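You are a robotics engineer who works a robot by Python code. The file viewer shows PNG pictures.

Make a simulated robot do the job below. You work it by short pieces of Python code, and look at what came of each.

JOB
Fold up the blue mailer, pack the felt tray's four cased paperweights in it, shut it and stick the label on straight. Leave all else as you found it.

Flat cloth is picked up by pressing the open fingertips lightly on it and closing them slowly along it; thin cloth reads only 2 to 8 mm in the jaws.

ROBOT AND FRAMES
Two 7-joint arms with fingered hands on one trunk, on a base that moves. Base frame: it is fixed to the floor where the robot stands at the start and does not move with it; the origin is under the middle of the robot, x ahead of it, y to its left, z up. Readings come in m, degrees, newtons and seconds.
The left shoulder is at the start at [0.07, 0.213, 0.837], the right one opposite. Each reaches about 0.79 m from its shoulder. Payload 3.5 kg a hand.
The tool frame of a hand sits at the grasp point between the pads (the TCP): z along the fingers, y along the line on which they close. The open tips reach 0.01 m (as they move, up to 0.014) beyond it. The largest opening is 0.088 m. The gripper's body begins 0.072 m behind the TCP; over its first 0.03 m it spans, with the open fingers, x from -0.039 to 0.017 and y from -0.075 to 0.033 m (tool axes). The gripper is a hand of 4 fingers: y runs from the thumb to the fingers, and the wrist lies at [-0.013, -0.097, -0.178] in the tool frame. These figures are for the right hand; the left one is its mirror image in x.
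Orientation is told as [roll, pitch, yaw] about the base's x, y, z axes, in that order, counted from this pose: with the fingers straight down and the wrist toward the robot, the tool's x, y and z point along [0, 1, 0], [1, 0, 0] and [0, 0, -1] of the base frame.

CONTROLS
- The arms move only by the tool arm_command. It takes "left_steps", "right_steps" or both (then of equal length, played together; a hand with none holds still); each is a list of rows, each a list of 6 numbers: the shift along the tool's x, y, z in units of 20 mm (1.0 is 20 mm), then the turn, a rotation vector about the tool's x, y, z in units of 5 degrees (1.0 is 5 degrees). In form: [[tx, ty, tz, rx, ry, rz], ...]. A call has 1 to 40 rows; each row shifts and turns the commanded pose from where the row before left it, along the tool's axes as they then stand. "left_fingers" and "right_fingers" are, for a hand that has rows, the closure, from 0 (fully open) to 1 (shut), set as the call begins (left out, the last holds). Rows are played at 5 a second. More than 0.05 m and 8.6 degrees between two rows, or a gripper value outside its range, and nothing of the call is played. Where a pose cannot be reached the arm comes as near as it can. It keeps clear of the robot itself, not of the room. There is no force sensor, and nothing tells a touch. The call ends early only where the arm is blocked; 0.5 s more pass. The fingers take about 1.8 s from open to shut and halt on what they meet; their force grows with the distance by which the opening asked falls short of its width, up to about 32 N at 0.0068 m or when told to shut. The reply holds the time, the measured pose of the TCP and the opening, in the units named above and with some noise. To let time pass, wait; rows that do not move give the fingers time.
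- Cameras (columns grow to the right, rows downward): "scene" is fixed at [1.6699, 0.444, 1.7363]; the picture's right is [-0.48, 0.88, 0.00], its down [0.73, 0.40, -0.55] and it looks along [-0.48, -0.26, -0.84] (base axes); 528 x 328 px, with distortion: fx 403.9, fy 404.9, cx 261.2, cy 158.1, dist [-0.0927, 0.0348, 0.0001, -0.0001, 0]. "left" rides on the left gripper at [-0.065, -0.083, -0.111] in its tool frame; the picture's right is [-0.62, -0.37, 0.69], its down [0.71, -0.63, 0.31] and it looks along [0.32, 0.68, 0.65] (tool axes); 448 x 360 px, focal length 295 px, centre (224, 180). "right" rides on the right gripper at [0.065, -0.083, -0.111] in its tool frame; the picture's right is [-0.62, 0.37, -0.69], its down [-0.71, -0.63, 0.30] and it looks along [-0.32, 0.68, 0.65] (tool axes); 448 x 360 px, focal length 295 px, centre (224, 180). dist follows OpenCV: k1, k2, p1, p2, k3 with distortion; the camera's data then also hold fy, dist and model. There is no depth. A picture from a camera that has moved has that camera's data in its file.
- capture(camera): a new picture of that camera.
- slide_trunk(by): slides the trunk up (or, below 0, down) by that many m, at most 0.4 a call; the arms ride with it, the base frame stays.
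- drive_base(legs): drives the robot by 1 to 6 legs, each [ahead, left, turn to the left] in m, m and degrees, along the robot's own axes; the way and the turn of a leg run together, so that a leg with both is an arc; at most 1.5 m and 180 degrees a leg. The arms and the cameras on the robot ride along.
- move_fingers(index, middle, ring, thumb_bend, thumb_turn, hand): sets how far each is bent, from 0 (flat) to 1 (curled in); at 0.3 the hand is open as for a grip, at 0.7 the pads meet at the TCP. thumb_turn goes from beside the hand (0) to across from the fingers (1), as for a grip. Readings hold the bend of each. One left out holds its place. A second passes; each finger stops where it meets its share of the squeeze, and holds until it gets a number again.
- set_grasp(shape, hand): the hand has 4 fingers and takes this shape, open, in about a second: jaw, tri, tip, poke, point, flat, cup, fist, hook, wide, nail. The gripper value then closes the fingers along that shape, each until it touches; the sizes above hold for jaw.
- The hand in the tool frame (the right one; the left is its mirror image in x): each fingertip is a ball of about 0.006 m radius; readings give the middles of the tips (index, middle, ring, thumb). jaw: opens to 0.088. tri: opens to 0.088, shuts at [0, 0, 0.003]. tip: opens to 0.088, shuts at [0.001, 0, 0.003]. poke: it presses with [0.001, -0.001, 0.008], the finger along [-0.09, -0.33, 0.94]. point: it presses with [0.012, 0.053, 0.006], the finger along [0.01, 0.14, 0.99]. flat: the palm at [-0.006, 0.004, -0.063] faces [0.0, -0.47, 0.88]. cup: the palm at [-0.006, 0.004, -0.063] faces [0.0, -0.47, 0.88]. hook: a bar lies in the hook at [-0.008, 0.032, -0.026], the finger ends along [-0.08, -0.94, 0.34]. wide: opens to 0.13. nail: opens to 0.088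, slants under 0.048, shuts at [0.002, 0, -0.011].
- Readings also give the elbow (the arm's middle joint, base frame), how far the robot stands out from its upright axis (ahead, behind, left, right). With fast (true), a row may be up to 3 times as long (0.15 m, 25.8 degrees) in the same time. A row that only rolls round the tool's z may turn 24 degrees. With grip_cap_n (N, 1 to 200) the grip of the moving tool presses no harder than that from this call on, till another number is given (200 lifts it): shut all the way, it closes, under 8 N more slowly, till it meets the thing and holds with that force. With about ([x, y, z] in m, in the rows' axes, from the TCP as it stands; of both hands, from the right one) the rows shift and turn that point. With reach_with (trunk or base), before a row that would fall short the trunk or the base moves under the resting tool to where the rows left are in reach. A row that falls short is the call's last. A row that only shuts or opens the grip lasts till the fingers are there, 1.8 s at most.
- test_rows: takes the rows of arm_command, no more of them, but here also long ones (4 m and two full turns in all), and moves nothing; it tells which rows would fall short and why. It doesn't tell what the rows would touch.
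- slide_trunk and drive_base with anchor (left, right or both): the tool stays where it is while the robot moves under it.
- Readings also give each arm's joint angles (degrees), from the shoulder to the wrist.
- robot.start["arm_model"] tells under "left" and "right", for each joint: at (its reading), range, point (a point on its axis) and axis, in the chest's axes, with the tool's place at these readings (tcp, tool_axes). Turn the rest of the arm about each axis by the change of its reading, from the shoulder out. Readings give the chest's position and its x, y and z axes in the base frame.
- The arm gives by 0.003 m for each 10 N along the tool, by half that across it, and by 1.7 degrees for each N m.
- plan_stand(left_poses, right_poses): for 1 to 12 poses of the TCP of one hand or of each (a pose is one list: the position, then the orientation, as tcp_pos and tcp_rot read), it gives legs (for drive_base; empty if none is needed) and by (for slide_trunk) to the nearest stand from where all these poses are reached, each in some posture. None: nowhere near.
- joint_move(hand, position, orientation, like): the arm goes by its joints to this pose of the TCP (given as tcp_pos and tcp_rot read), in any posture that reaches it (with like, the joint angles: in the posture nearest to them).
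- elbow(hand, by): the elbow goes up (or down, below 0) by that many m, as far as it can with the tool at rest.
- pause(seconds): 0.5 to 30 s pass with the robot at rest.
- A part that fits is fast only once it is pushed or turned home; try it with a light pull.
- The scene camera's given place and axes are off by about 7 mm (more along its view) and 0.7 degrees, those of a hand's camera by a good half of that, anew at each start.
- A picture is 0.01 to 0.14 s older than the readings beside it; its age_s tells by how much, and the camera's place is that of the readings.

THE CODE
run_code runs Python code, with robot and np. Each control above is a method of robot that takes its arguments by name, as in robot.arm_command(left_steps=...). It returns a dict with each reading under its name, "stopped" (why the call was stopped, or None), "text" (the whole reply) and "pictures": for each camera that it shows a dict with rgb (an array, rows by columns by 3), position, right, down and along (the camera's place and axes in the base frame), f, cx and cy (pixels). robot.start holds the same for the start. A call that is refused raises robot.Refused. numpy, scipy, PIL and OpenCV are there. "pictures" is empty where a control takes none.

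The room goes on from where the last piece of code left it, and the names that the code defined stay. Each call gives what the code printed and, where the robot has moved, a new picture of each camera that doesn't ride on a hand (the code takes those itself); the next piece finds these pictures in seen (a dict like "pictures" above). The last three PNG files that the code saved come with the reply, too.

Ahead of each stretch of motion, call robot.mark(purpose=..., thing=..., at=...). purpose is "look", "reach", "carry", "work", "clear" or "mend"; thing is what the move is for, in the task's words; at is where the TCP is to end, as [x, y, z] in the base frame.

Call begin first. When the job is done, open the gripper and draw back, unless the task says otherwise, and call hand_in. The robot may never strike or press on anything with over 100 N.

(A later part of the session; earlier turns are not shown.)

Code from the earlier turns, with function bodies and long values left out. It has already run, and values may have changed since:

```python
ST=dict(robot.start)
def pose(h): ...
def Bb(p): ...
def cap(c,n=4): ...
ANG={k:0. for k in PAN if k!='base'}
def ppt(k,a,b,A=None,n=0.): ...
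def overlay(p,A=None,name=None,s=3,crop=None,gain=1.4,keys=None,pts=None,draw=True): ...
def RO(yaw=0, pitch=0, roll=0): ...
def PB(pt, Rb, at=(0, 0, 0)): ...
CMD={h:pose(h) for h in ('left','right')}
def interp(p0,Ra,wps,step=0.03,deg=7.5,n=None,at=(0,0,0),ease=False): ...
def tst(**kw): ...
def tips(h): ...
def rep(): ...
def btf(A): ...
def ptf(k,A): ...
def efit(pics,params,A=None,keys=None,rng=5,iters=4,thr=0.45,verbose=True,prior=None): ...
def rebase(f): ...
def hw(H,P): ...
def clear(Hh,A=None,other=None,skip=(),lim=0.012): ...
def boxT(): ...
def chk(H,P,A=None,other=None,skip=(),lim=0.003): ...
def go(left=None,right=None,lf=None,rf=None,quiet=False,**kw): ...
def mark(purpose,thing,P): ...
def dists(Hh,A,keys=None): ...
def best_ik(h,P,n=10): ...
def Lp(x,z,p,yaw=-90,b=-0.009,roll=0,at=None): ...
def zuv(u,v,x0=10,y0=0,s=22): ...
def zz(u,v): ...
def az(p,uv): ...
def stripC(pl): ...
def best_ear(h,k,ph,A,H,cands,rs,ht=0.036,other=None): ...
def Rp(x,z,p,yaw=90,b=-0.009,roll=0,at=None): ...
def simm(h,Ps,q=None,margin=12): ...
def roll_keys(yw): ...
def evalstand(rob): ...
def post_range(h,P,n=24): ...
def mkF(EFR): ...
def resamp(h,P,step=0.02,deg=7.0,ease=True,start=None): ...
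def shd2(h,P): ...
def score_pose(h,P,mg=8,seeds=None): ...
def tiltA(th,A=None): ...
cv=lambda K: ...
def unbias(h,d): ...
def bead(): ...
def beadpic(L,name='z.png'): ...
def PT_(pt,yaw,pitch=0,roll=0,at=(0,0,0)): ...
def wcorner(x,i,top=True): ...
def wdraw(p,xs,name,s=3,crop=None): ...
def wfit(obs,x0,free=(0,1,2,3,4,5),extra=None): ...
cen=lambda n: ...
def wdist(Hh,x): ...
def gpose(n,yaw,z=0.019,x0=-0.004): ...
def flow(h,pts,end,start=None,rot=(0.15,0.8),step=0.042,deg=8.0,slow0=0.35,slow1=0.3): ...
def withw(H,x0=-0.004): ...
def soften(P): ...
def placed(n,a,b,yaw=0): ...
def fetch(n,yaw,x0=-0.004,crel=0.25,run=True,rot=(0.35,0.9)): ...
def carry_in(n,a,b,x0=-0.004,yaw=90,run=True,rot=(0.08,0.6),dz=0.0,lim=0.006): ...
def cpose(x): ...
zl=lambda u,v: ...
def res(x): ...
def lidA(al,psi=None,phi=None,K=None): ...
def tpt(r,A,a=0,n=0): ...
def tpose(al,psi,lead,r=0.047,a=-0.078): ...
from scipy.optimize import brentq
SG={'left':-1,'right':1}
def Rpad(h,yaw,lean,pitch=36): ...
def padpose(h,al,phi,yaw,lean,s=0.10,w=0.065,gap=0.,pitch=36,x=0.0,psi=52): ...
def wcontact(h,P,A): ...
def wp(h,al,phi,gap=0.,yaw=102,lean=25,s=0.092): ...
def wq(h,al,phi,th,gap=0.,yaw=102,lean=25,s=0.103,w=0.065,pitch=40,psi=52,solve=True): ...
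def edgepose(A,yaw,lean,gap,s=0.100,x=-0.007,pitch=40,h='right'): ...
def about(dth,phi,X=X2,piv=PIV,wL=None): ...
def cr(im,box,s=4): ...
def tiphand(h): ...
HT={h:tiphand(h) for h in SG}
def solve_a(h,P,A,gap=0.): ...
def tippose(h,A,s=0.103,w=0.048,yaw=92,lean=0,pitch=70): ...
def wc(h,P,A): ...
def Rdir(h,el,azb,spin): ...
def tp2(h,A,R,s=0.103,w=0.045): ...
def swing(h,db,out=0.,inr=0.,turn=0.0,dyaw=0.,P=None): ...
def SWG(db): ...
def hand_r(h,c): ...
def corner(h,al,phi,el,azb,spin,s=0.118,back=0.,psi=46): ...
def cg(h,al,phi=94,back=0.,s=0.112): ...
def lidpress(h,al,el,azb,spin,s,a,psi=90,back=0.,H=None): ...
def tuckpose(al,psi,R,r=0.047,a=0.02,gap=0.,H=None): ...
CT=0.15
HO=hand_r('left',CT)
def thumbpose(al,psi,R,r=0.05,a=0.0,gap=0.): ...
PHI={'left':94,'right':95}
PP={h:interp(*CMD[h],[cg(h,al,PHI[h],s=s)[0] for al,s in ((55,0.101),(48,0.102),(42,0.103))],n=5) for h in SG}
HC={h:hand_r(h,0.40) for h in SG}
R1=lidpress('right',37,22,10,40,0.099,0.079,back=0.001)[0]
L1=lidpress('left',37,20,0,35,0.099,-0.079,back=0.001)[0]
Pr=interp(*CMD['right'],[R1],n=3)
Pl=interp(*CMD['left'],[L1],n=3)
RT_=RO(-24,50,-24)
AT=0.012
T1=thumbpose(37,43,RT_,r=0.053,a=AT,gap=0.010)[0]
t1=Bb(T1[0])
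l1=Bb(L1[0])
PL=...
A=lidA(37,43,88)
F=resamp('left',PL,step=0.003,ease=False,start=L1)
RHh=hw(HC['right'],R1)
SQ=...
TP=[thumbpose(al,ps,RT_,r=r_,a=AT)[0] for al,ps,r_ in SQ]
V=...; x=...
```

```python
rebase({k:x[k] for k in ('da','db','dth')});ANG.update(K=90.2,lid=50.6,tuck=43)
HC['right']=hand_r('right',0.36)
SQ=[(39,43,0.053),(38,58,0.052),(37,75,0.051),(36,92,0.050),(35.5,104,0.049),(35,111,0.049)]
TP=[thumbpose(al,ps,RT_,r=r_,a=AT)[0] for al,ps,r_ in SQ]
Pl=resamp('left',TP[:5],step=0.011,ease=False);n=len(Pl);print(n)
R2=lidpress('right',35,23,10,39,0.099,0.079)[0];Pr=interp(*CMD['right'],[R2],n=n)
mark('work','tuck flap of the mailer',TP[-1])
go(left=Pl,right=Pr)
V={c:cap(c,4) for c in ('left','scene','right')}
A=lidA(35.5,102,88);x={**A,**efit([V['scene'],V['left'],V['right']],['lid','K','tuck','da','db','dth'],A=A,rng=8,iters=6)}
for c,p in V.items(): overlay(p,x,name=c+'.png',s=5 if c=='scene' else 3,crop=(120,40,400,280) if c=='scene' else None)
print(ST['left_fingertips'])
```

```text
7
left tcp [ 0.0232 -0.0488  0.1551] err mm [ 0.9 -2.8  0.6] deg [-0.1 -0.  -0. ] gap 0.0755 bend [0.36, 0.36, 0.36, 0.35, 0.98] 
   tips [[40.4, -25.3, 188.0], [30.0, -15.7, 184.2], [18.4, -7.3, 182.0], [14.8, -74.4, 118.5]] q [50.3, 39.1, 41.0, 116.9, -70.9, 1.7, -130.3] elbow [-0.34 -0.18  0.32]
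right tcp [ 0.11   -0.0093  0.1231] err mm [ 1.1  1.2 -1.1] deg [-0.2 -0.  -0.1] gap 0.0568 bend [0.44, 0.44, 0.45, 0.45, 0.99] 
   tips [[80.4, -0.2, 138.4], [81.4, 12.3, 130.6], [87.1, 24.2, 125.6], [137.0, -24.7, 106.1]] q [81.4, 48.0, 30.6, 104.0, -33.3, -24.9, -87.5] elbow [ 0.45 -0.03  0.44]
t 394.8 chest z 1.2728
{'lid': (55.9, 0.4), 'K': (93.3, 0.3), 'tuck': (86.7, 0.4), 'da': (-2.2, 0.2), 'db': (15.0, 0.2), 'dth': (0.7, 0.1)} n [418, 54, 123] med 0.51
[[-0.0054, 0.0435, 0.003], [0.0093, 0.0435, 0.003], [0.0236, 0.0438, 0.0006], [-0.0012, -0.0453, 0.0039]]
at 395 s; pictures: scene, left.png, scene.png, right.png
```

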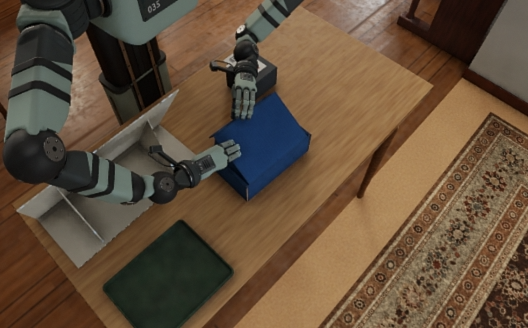

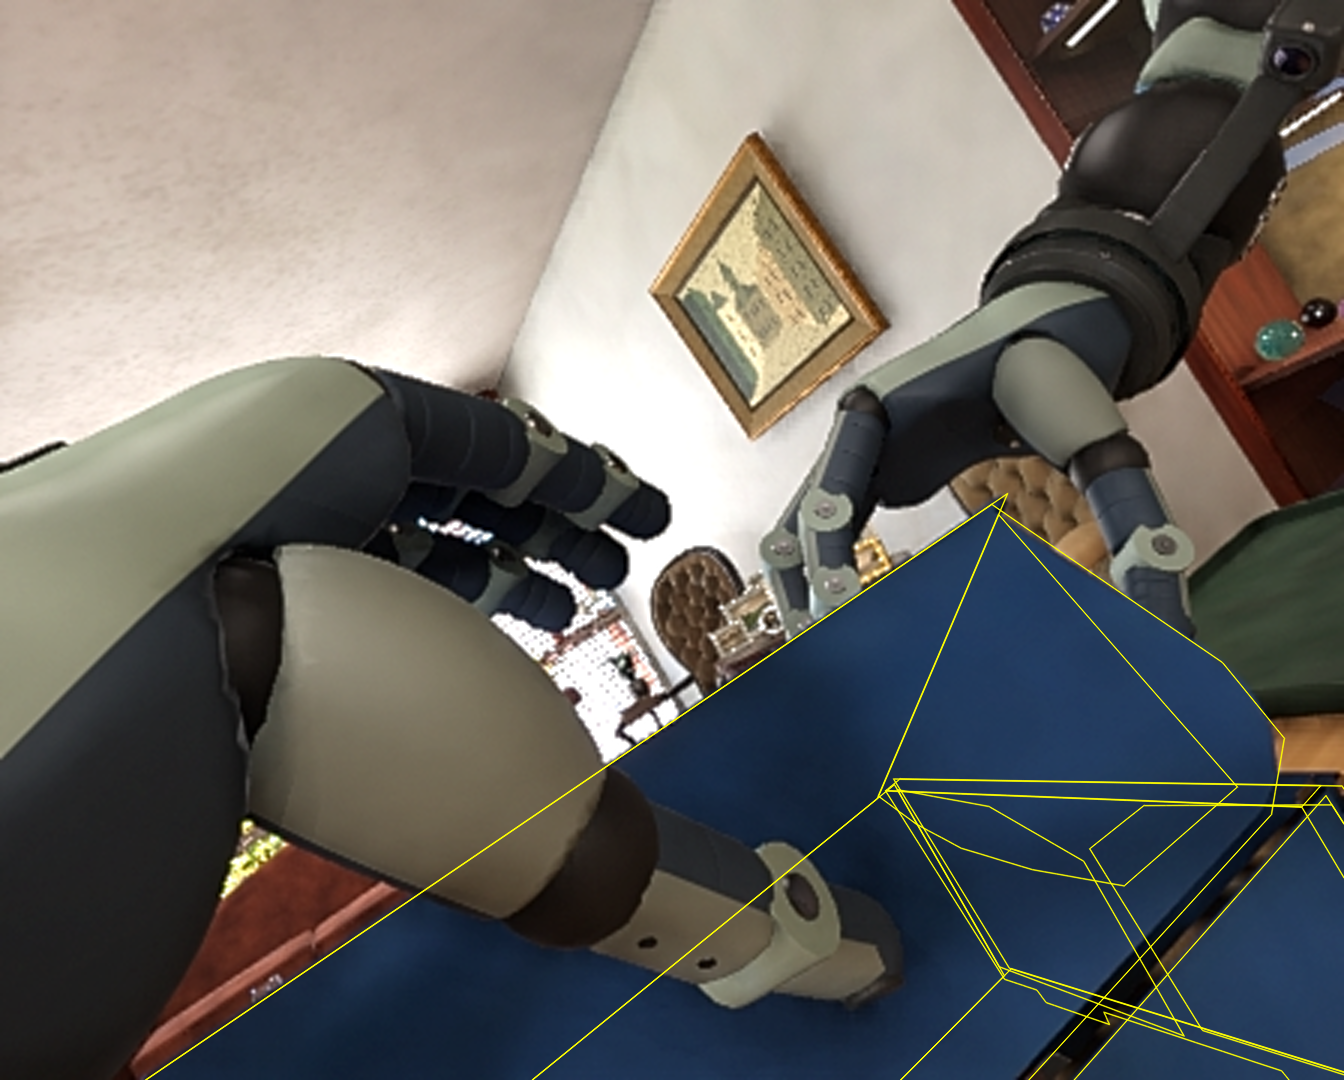

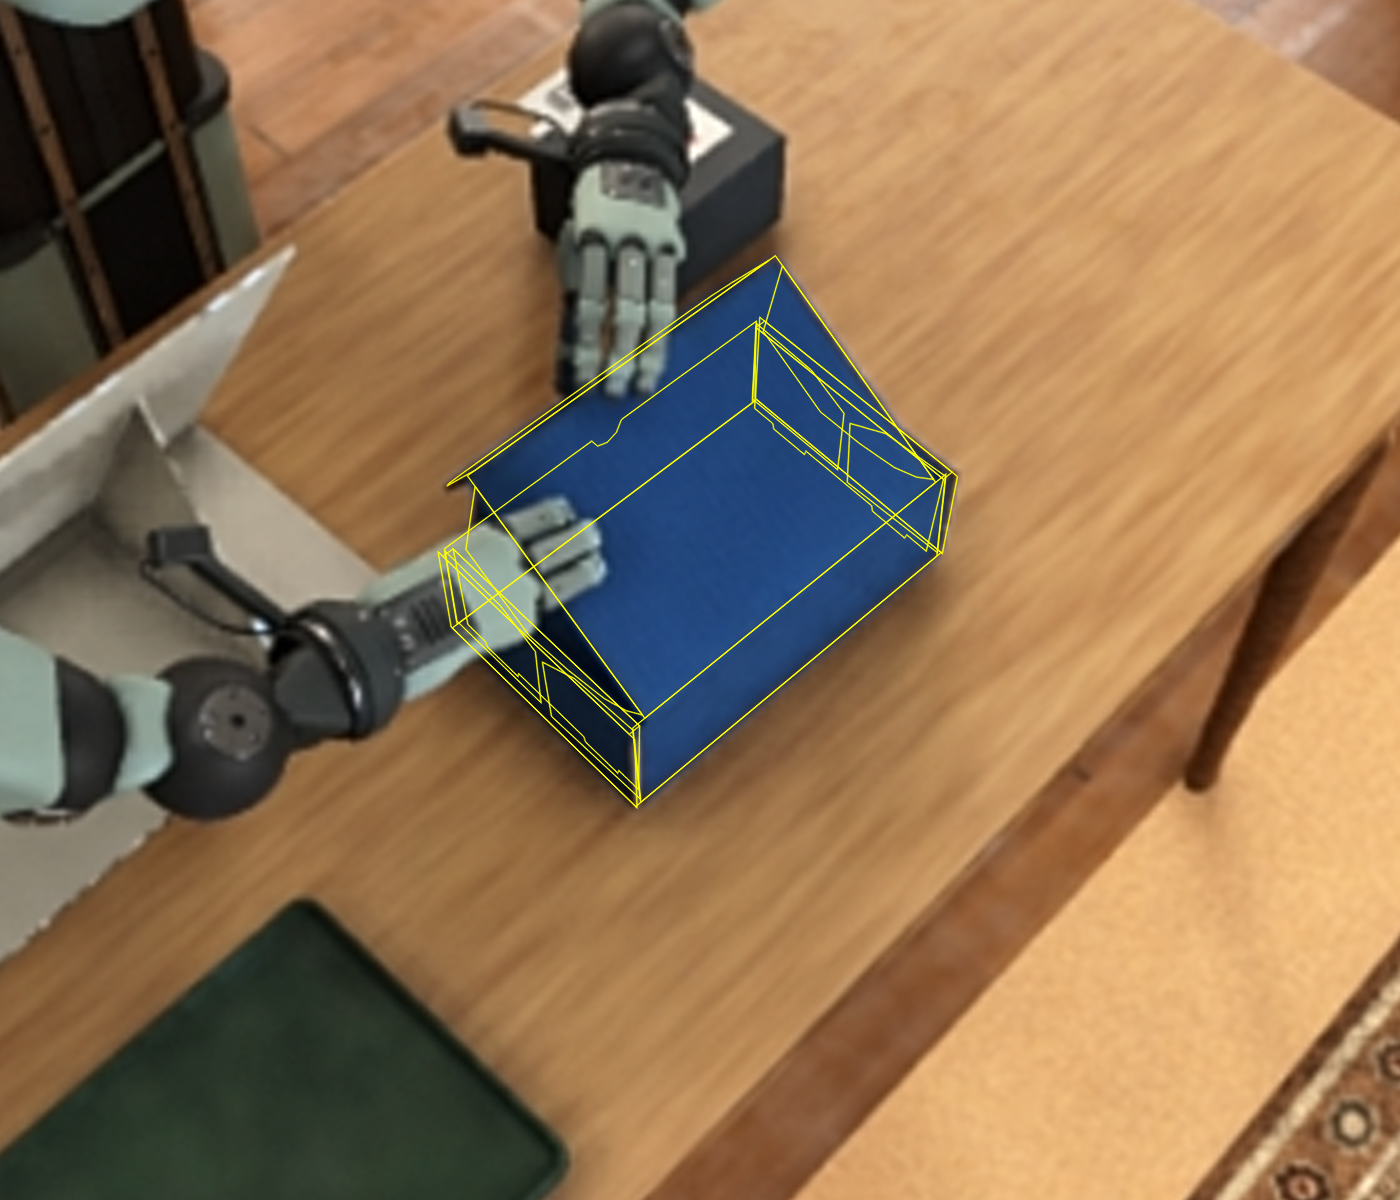

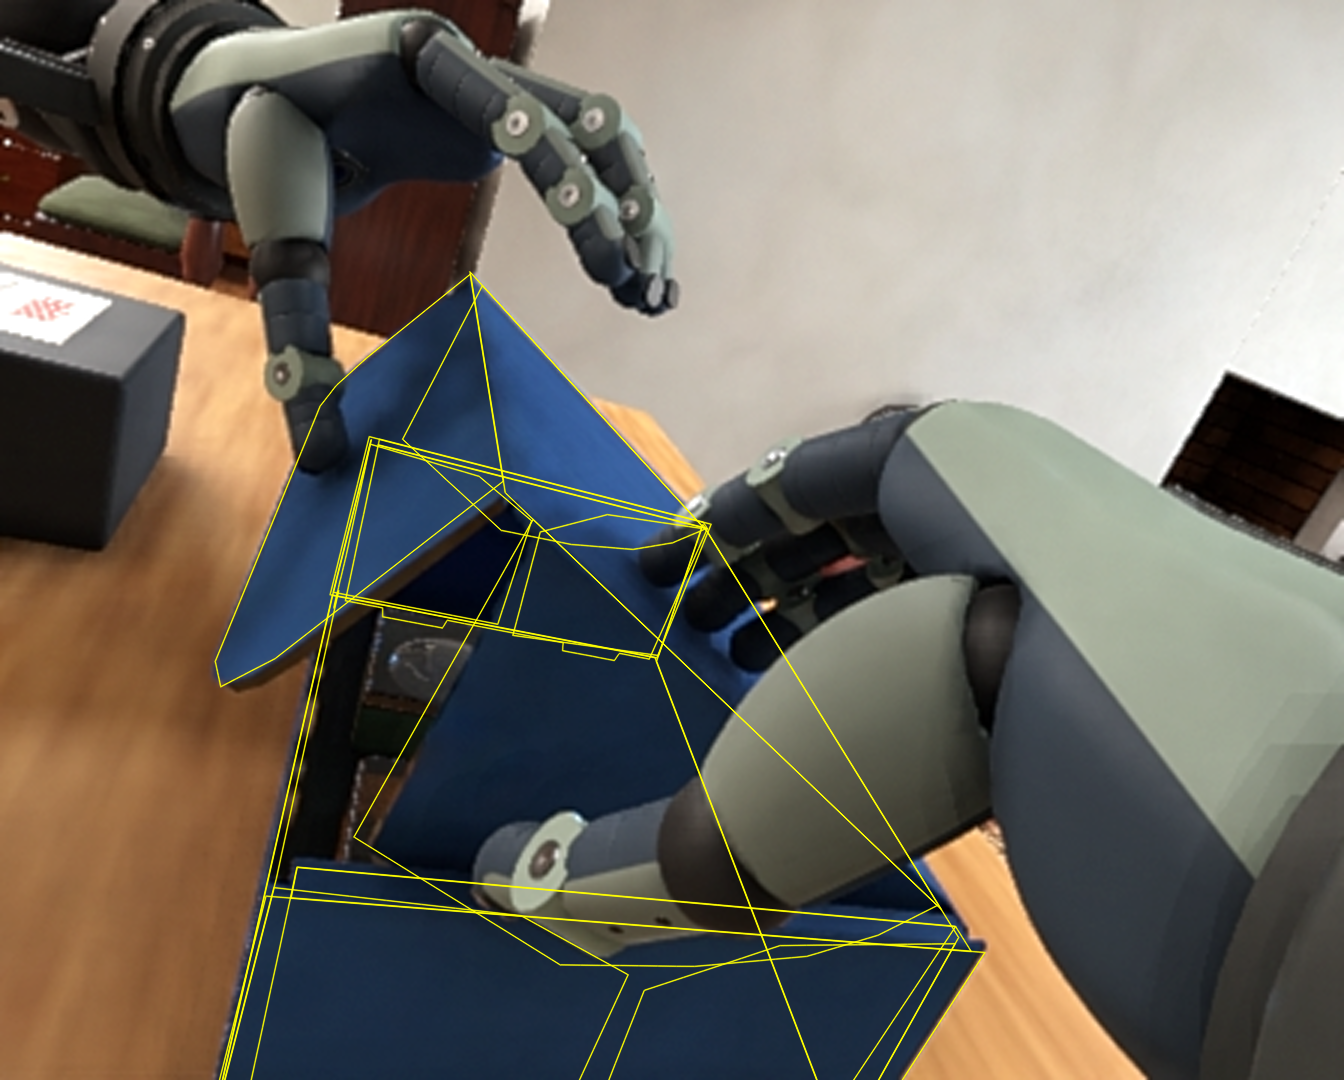

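```python
x2={**x,**efit([V['scene']],['lid','K','tuck','da','db','dth'],A=x,rng=4,iters=4)}
x3={**x,**efit([V['right'],V['left']],['lid','K','tuck','da','db','dth'],A=x,rng=4,iters=4)}
X5=dict(x)
for nm,xx in (('all',x),('scene',x2),('hands',x3)):
    A={**ANG,**xx};Rt,tt=ptf('tuck',A);q=(tips('left')[3]-tt)@Rt;Rl,tl=ptf('lid',A);f=(tips('right')-tl)@Rl;print(nm,'alpha',round(180-A['K']-A['lid'],1),'thumb r',round(q[1]-0.3005,4),'n',round(q[2],4),'right n',f[:,2].round(4),'s',(f[:,1]-0.151).round(3),'hinge',ppt('lid',0,0.151,A,0).round(4))
H0=hand_r('right',0.0)
def cgrip(A,el,azb,spin,a=0.065,gap=0.,gl=0.,H=H0):
    A={**ANG,**A};R=btf(A)[0]@Rdir('right',el,azb,spin);Rl,tl=ptf('lid',A);Rk,tk=ptf('K',A);nl=-Rl[:,2];nk=-Rk[:,2];Rb,tb=btf(A)
    ft=np.array([H[k][-1,:3] for k in ('index','middle','ring')])@R.T;th=R@H['thumb'][-1,:3];i=np.argmin(ft@nk)
    p=np.linalg.solve(np.array([nl,nk,Rb[:,0]]),[nl@tl+0.0062+gl-nl@th,nk@tk+0.0062+gap-nk@ft[i],Rb[:,0]@tb+a-Rb[:,0]@th])
    return PB(p,R),'thumb s %.3f fingers %s'%(((p+th-tl)@Rl)[1]-0.151,((p+ft-tb)@Rb).round(3).tolist())
LHh=hw(HO,pose('left'))
for el,azb,sp in ((35,-5,125),(40,-10,125),(30,-5,135),(45,-10,120),(35,-15,130),(40,0,130),(25,-10,130)):
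    P,tx=cgrip(X5,el,azb,sp);o=simm('right',resamp('right',[P],step=0.02))
    print(el,azb,sp,Bb(P[0]).round(3),tx,clear(hw(H0,P),X5,other=LHh,lim=0.008),round(min(v[2] for v in o),3),o[-1][1].round(0),round(o[-1][0],4))
```

```text
{'lid': (56.5, 0.7), 'K': (94.1, 0.4), 'tuck': (86.3, 0.8), 'da': (-2.5, 0.3), 'db': (15.4, 0.2), 'dth': (0.6, 0.2)} n [387] med 0.27
{'lid': (58.7, 0.3), 'K': (90.6, 0.3), 'tuck': (84.9, 0.3), 'da': (-2.0, 0.2), 'db': (12.9, 0.2), 'dth': (1.5, 0.1)} n [116, 46] med 0.27
all alpha 30.8 thumb r 0.0467 n -0.0068 right n [-0.0073 -0.007  -0.0087  0.0333] s [0.107 0.093 0.08  0.112] hinge [-0.0031  0.0867  0.0761]
scene alpha 29.4 thumb r 0.0425 n -0.0073 right n [-0.0103 -0.0097 -0.0111  0.0301] s [0.106 0.092 0.079 0.112] hinge [-0.0032  0.086   0.0761]
hands alpha 30.7 thumb r 0.0476 n -0.0067 right n [-0.0061 -0.0058 -0.0074  0.0349] s [0.109 0.095 0.082 0.115] hinge [-0.004   0.0881  0.0762]
35 -5 125 [0.061 0.074 0.08 ] thumb s 0.062 fingers [[0.058, 0.097, 0.048], [0.064, 0.089, 0.039], [0.074, 0.082, 0.031]] {'middle-K': 7.2, 'ring-K': 0.0, 'palm-K': 8.0, 'thumb-lid': -0.4, 'ring-eBR': 6.8, 'palm-eBR': 7.4, 'middle-oR': 7.1, 'ring-oR': 2.1, 'palm-oR': 1.9, 'palm-sR': 4.7, 'ring-iR': 7.7} 0.058 [75. 41. 50. 96. -3. -2.  5.] 0.0003
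40 -10 125 [0.067 0.076 0.079] thumb s 0.060 fingers [[0.07, 0.098, 0.046], [0.076, 0.09, 0.038], [0.086, 0.082, 0.031]] {'ring-K': -0.0, 'thumb-lid': -0.4, 'ring-eBR': 5.3, 'middle-oR': 5.9, 'ring-oR': 0.7, 'ring-iR': 6.5} 0.055 [ 78.  41.  50. 100.   1.   6.   9.] 0.0
30 -5 135 [0.06  0.083 0.068] thumb s 0.046 fingers [[0.058, 0.101, 0.031], [0.061, 0.091, 0.023], [0.07, 0.083, 0.015]] {'ring-K': 0.0, 'thumb-lid': -0.7, 'thenar-lid': 6.6, 'ring-eBR': 5.4, 'palm-eBR': 7.4, 'ring-oR': 2.1, 'palm-oR': 2.5, 'thenar-wR': 7.7} 0.058 [ 69.  40.  54.  88.  -6. -10.  12.] 0.0002
45 -10 120 [0.068 0.072 0.084] thumb s 0.066 fingers [[0.072, 0.096, 0.054], [0.079, 0.088, 0.045], [0.09, 0.081, 0.039]] {'middle-K': 7.2, 'ring-K': 0.0, 'thumb-lid': -0.2, 'ring-eBR': 5.6, 'middle-oR': 6.6, 'ring-oR': 1.4, 'ring-sR': 6.8, 'ring-iR': 6.0} 0.055 [ 82.  40.  48. 103.   6.  10.   9.] 0.0
35 -15 130 [0.068 0.081 0.072] thumb s 0.051 fingers [[0.073, 0.102, 0.037], [0.077, 0.092, 0.029], [0.085, 0.082, 0.021]] {'ring-K': -0.1, 'thumb-lid': -0.6, 'ring-eBR': 1.7, 'middle-oR': 4.3, 'ring-oR': -2.2, 'ring-iR': 4.6} 0.049 [71. 43. 53. 98. -5.  6. 12.] 0.0
40 0 130 [0.063 0.078 0.074] thumb s 0.055 fingers [[0.061, 0.098, 0.039], [0.068, 0.089, 0.031], [0.079, 0.082, 0.025]] {'middle-K': 7.3, 'ring-K': 0.0, 'thumb-lid': -0.4, 'ring-oR': 6.3, 'palm-oR': 5.7} 0.058 [79. 37. 49. 93.  4. -6. 10.] 0.0
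25 -10 130 [0.059 0.078 0.076] thumb s 0.056 fingers [[0.055, 0.1, 0.043], [0.058, 0.091, 0.033], [0.066, 0.082, 0.024]] {'middle-K': 7.1, 'ring-K': -0.1, 'palm-K': 4.5, 'thumb-lid': -0.7, 'thenar-lid': 4.4, 'ring-eBR': 0.8, 'palm-eBR': 3.4, 'middle-oR': 2.8, 'ring-oR': -3.3, 'palm-oR': -1.3, 'palm-sR': 4.1, 'ring-iR': 3.2, 'palm-iR': 6.9, 'thumb-wR': 6.2, 'thenar-wR': 5.4} 0.052 [ 65.  42.  55.  91. -14.  -6.   7.] 0.0002
at 395 s; pictures: none, as the robot has not moved
```

```python
X5={**X5,'K':91.5,'lid':57.7,'tuck':86,'db':13.8,'dth':1.0}
def backstop(A,R,a=0.015,z=0.052,gap=0.):
    A={**ANG,**A};Rb,tb=btf(A);R=Rb@R;E=ppt('K',a,0.076+z,A,0);n=-ptf('K',A)[0][:,2];at=[0.003,0.003,0.003]
    f=lambda d: dists(hw(HT['right'],PB(E+n*d,R,at)),A,['K'])['K'].min()-gap
    d=0.06
    while f(d)>0 and d>-0.03: d-=0.001
    P=PB(E+n*brentq(f,d,d+0.001),R,at);Hh=hw(HT['right'],P)
    return P,{k:round(float(dists({k:Hh[k]},A,['K'])['K'].min())*1e3,1) for k in Hh}
for o_ in ((35,18,15),(35,22,25),(40,20,30),(30,22,35)):
    P,per=backstop(X5,Rdir('right',*o_));print(o_,Bb(P[0]).round(3),per,round(shd2('right',P),3),clear(hw(HT['right'],P),X5,skip=('K',),lim=0.01))
RBS=Rdir('right',36,22,28);BS=backstop(X5,RBS,gap=0.022)[0];bs=Bb(BS[0]);s=Bb(CMD['right'][0])
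PR=flow('right',[s+[0.0,0.014,0.018],[0.095,0.075,0.135],bs+[0.022,0.0,0.05]],BS,rot=(0.1,0.8),step=0.035)
F=resamp('right',PR,step=0.003,ease=False)
print(len(PR),chk(HC['right'],F[3:25],X5,other=LHh,lim=0.008),chk(HT['right'],F[15:],X5,other=LHh,lim=0.012),round(min(v[2] for v in simm('right',PR)),3))
if tst(right=PR):
    mark('reach','back wall of the mailer',BS)
    go(right=PR[:-1],rf=0.97)
    V={c:cap(c,4) for c in ('left','scene','right')}
    x={**X5,**efit([V['scene'],V['left'],V['right']],['lid','K','tuck','da','db','dth'],A=X5,rng=8,iters=6)}
    for c,p in V.items(): overlay(p,x,name=c+'.png',s=5 if c=='scene' else 3,crop=(120,40,400,280) if c=='scene' else None)
```

```text
(35, 18, 15) [0.015 0.102 0.054] {'index': 0.0, 'middle': 12.8, 'ring': 27.6, 'thumb': 5.1, 'thenar': 12.4, 'palm': 38.8, 'wrist': 44.1, 'cam': 59.3} 0.534 {'index-lid': 2.4}
(35, 22, 25) [0.015 0.101 0.054] {'index': -0.0, 'middle': 12.3, 'ring': 27.1, 'thumb': 3.8, 'thenar': 14.2, 'palm': 41.4, 'wrist': 48.0, 'cam': 64.3} 0.543 {'index-lid': 5.4}
(40, 20, 30) [0.015 0.1   0.054] {'index': 0.0, 'middle': 12.2, 'ring': 26.8, 'thumb': 2.0, 'thenar': 12.2, 'palm': 42.2, 'wrist': 50.0, 'cam': 72.7} 0.529 {'index-lid': 6.5, 'thumb-lid': 8.7}
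(30, 22, 35) [0.015 0.1   0.053] {'index': 0.0, 'middle': 11.4, 'ring': 25.6, 'thumb': 1.1, 'thenar': 13.0, 'palm': 43.2, 'wrist': 43.3, 'cam': 61.6} 0.553 {'index-lid': 8.6}
9 {} {} 0.067
every row is in reach
left tcp [ 0.0236 -0.0481  0.1555] err mm [ 1.3 -2.1  1. ] deg [-0.2 -0.  -0. ] gap 0.0742 bend [0.36, 0.36, 0.36, 0.37, 0.98] 
   tips [[40.8, -24.6, 188.4], [30.4, -15.0, 184.5], [18.8, -6.5, 182.4], [13.1, -74.0, 120.3]] q [50.1, 39.0, 41.0, 116.9, -71.1, 1.6, -130.5] elbow [-0.34 -0.18  0.32]
right tcp [0.0196 0.1238 0.0639] err mm [ 1.4  1.  -3.8] deg [-0.6 -0.4 -0.1] gap 0.0139 bend [0.69, 0.49, 0.69, 0.69, 1.0] 
   tips [[13.3, 118.2, 64.7], [-8.9, 132.6, 68.1], [10.8, 146.5, 59.1], [26.0, 122.5, 57.1]] q [72.4, 15.9, 41.0, 51.2, -26.4, -46.6, -78.2] elbow [0.29 0.02 0.39]
t 397.7 chest z 1.272
{'lid': (58.4, 0.1), 'K': (92.4, 0.1), 'tuck': (78.8, 0.3), 'da': (-1.5, 0.2), 'db': (21.2, 0.1), 'dth': (1.0, 0.0)} n [308, 37, 202] med 0.5
at 398 s; pictures: scene, left.png, scene.png, right.png
```

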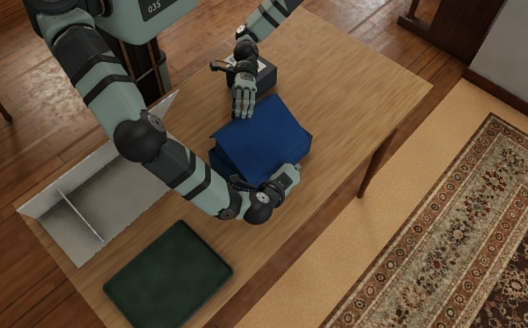

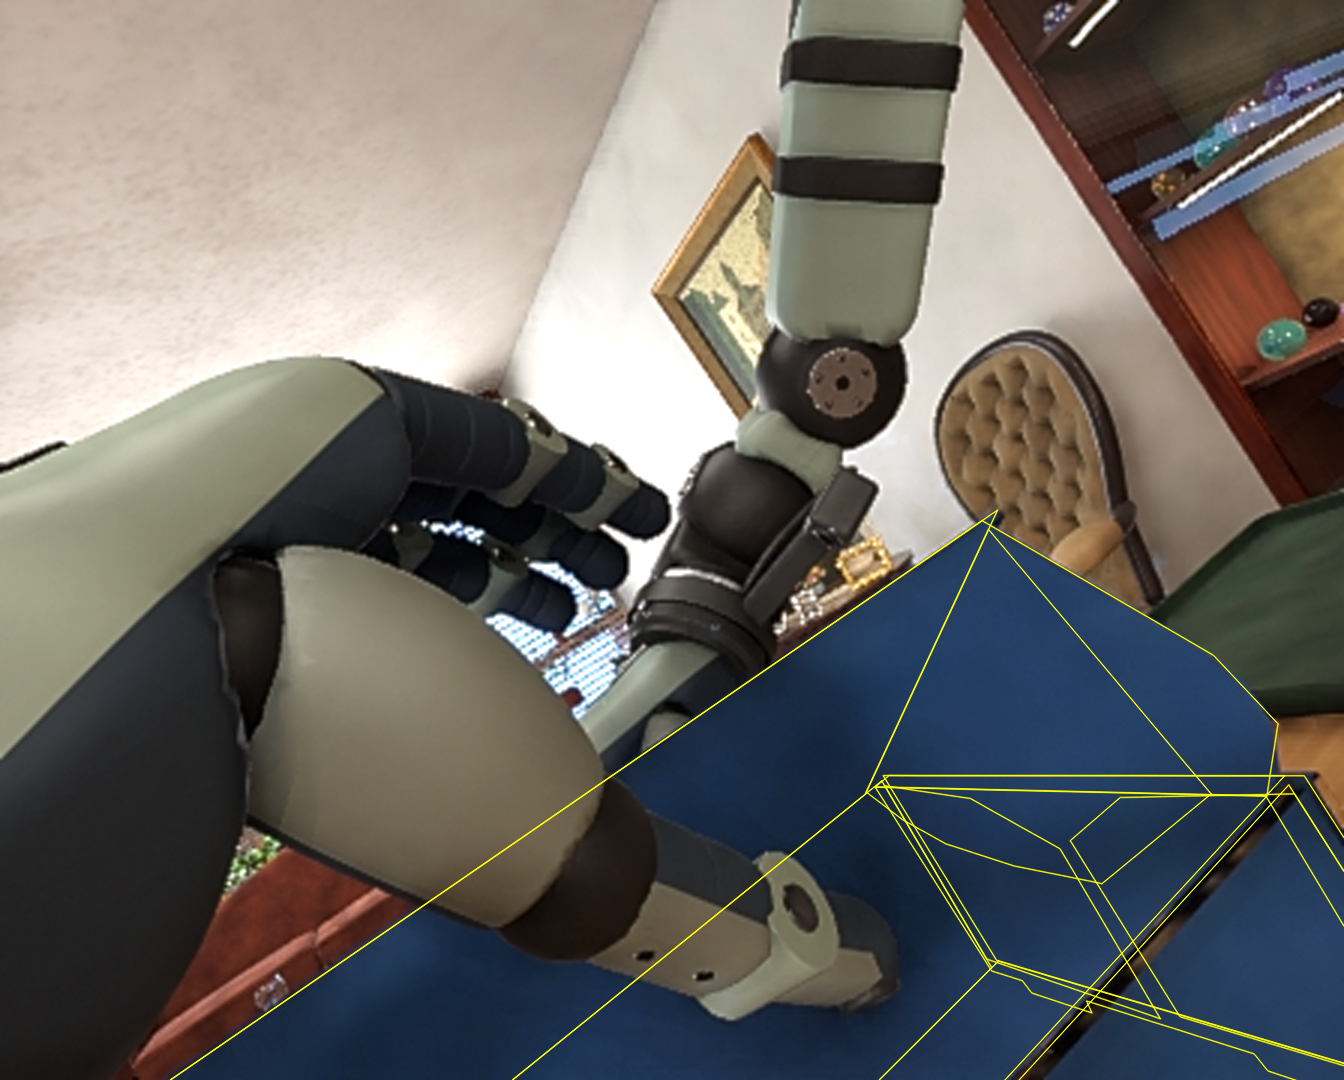

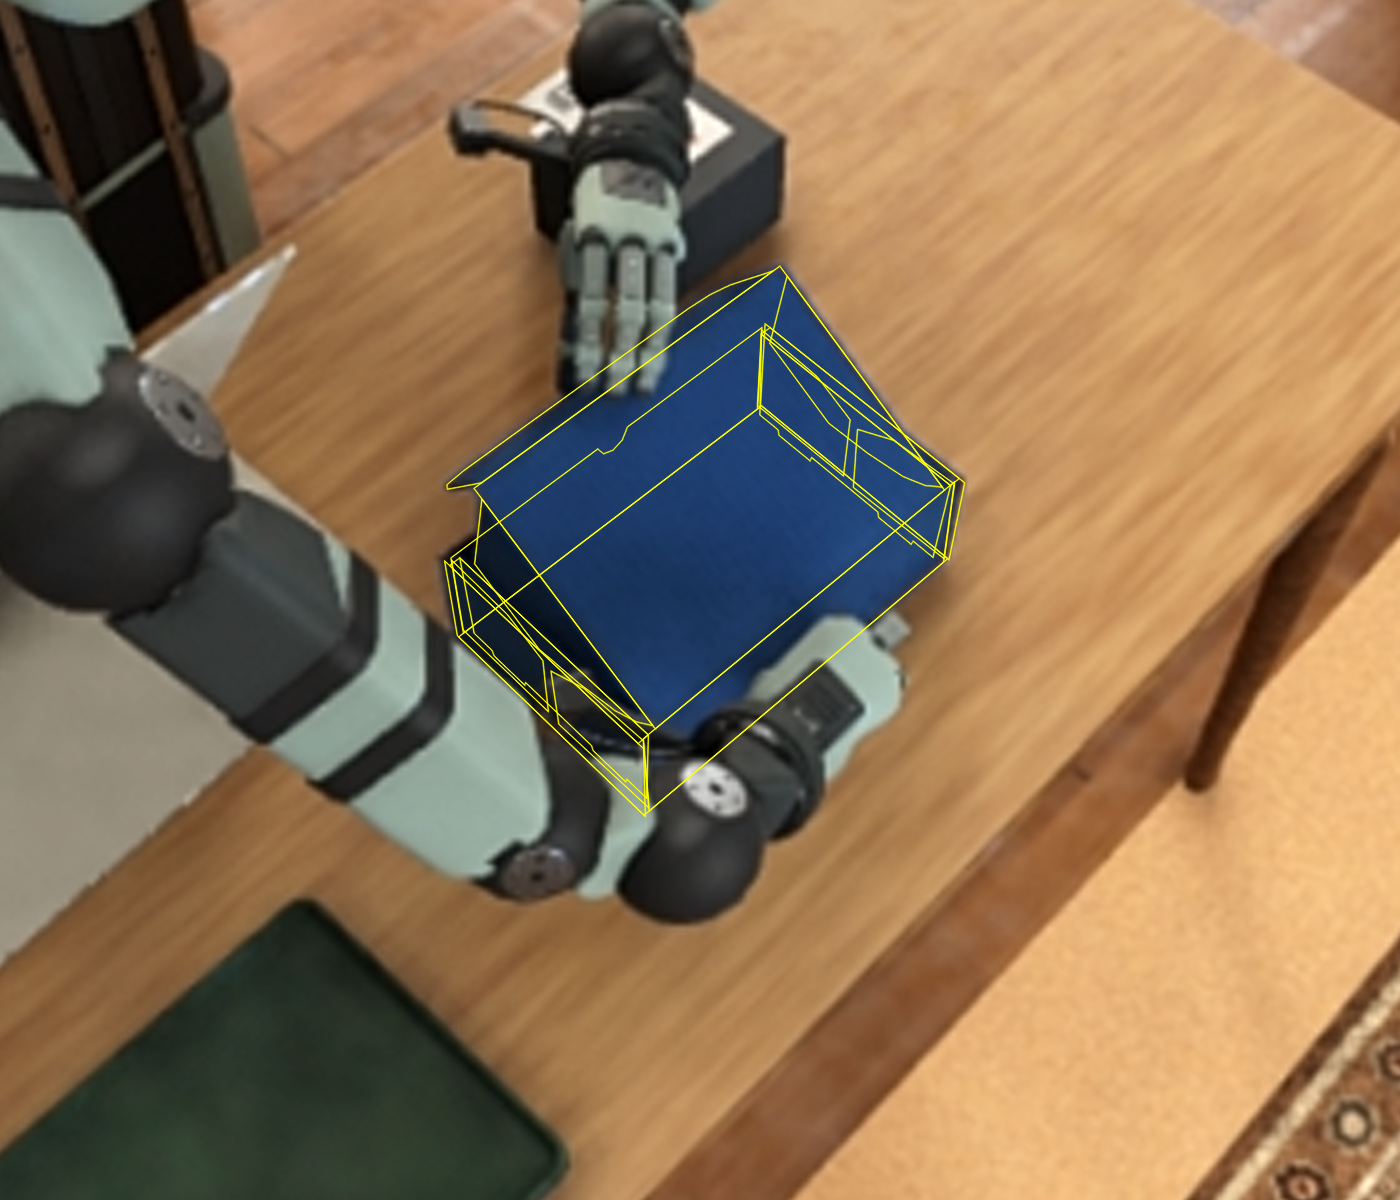

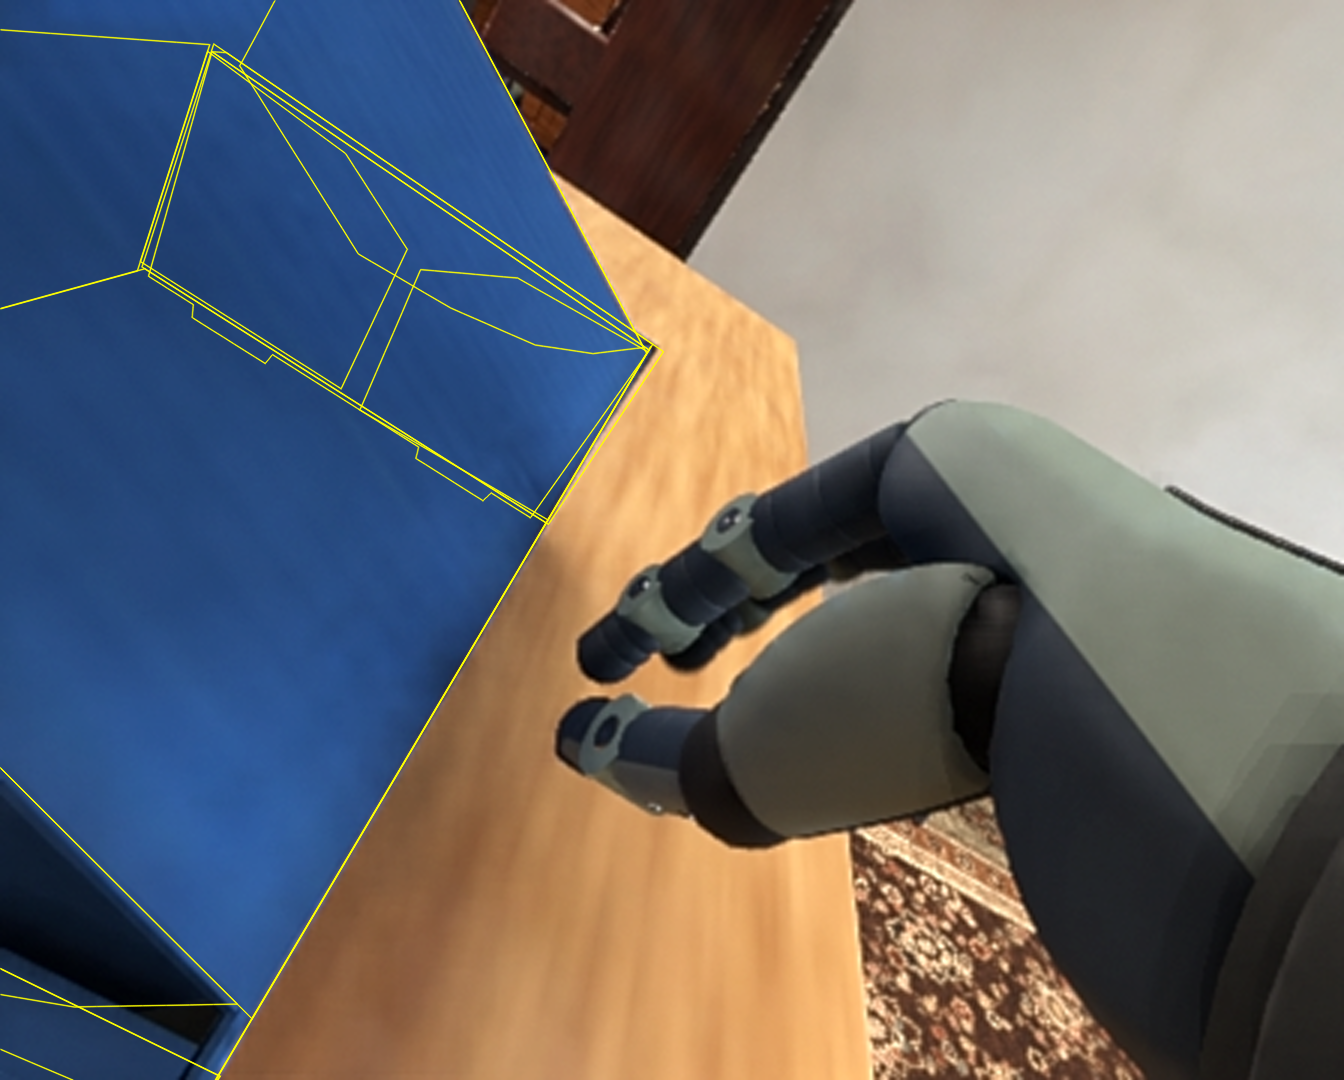

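```python
import inspect
ps=cap('scene',8);pl=cap('left',4);pr=cap('right',4)
print(x)
A0={**ANG,**x}
overlay(ps,A0,'s.png',5,(120,40,400,280));overlay(pl,A0,'l.png',3);overlay(pr,A0,'r.png',3)
rep()
```

```text
{'K': np.float64(92.40110691670014), 'lid': np.float64(58.44909985783569), 'tuck': np.float64(78.75813721123468), 'wL': 88, 'wR': 88, 'da': np.float64(-1.5338684681102208), 'db': np.float64(21.234420806459845), 'dth': np.float64(1.0300765563468122)}
left tcp [ 0.0236 -0.0481  0.1555] err mm [ 1.3 -2.1  1. ] deg [-0.2 -0.  -0. ] gap 0.0742 bend [0.36, 0.36, 0.36, 0.37, 0.98] 
   tips [[40.8, -24.6, 188.4], [30.4, -15.0, 184.5], [18.8, -6.5, 182.4], [13.1, -74.0, 120.3]] q [50.1, 39.0, 41.0, 116.9, -71.1, 1.6, -130.5] elbow [-0.34 -0.18  0.32]
right tcp [0.0196 0.1238 0.0639] err mm [ 1.4  1.  -3.8] deg [-0.6 -0.4 -0.1] gap 0.0139 bend [0.69, 0.49, 0.69, 0.69, 1.0] 
   tips [[13.3, 118.2, 64.7], [-8.9, 132.6, 68.1], [10.8, 146.5, 59.1], [26.0, 122.5, 57.1]] q [72.4, 15.9, 41.0, 51.2, -26.4, -46.6, -78.2] elbow [0.29 0.02 0.39]
t 397.7 chest z 1.272
at 398 s; pictures: s.png, l.png, r.png
```

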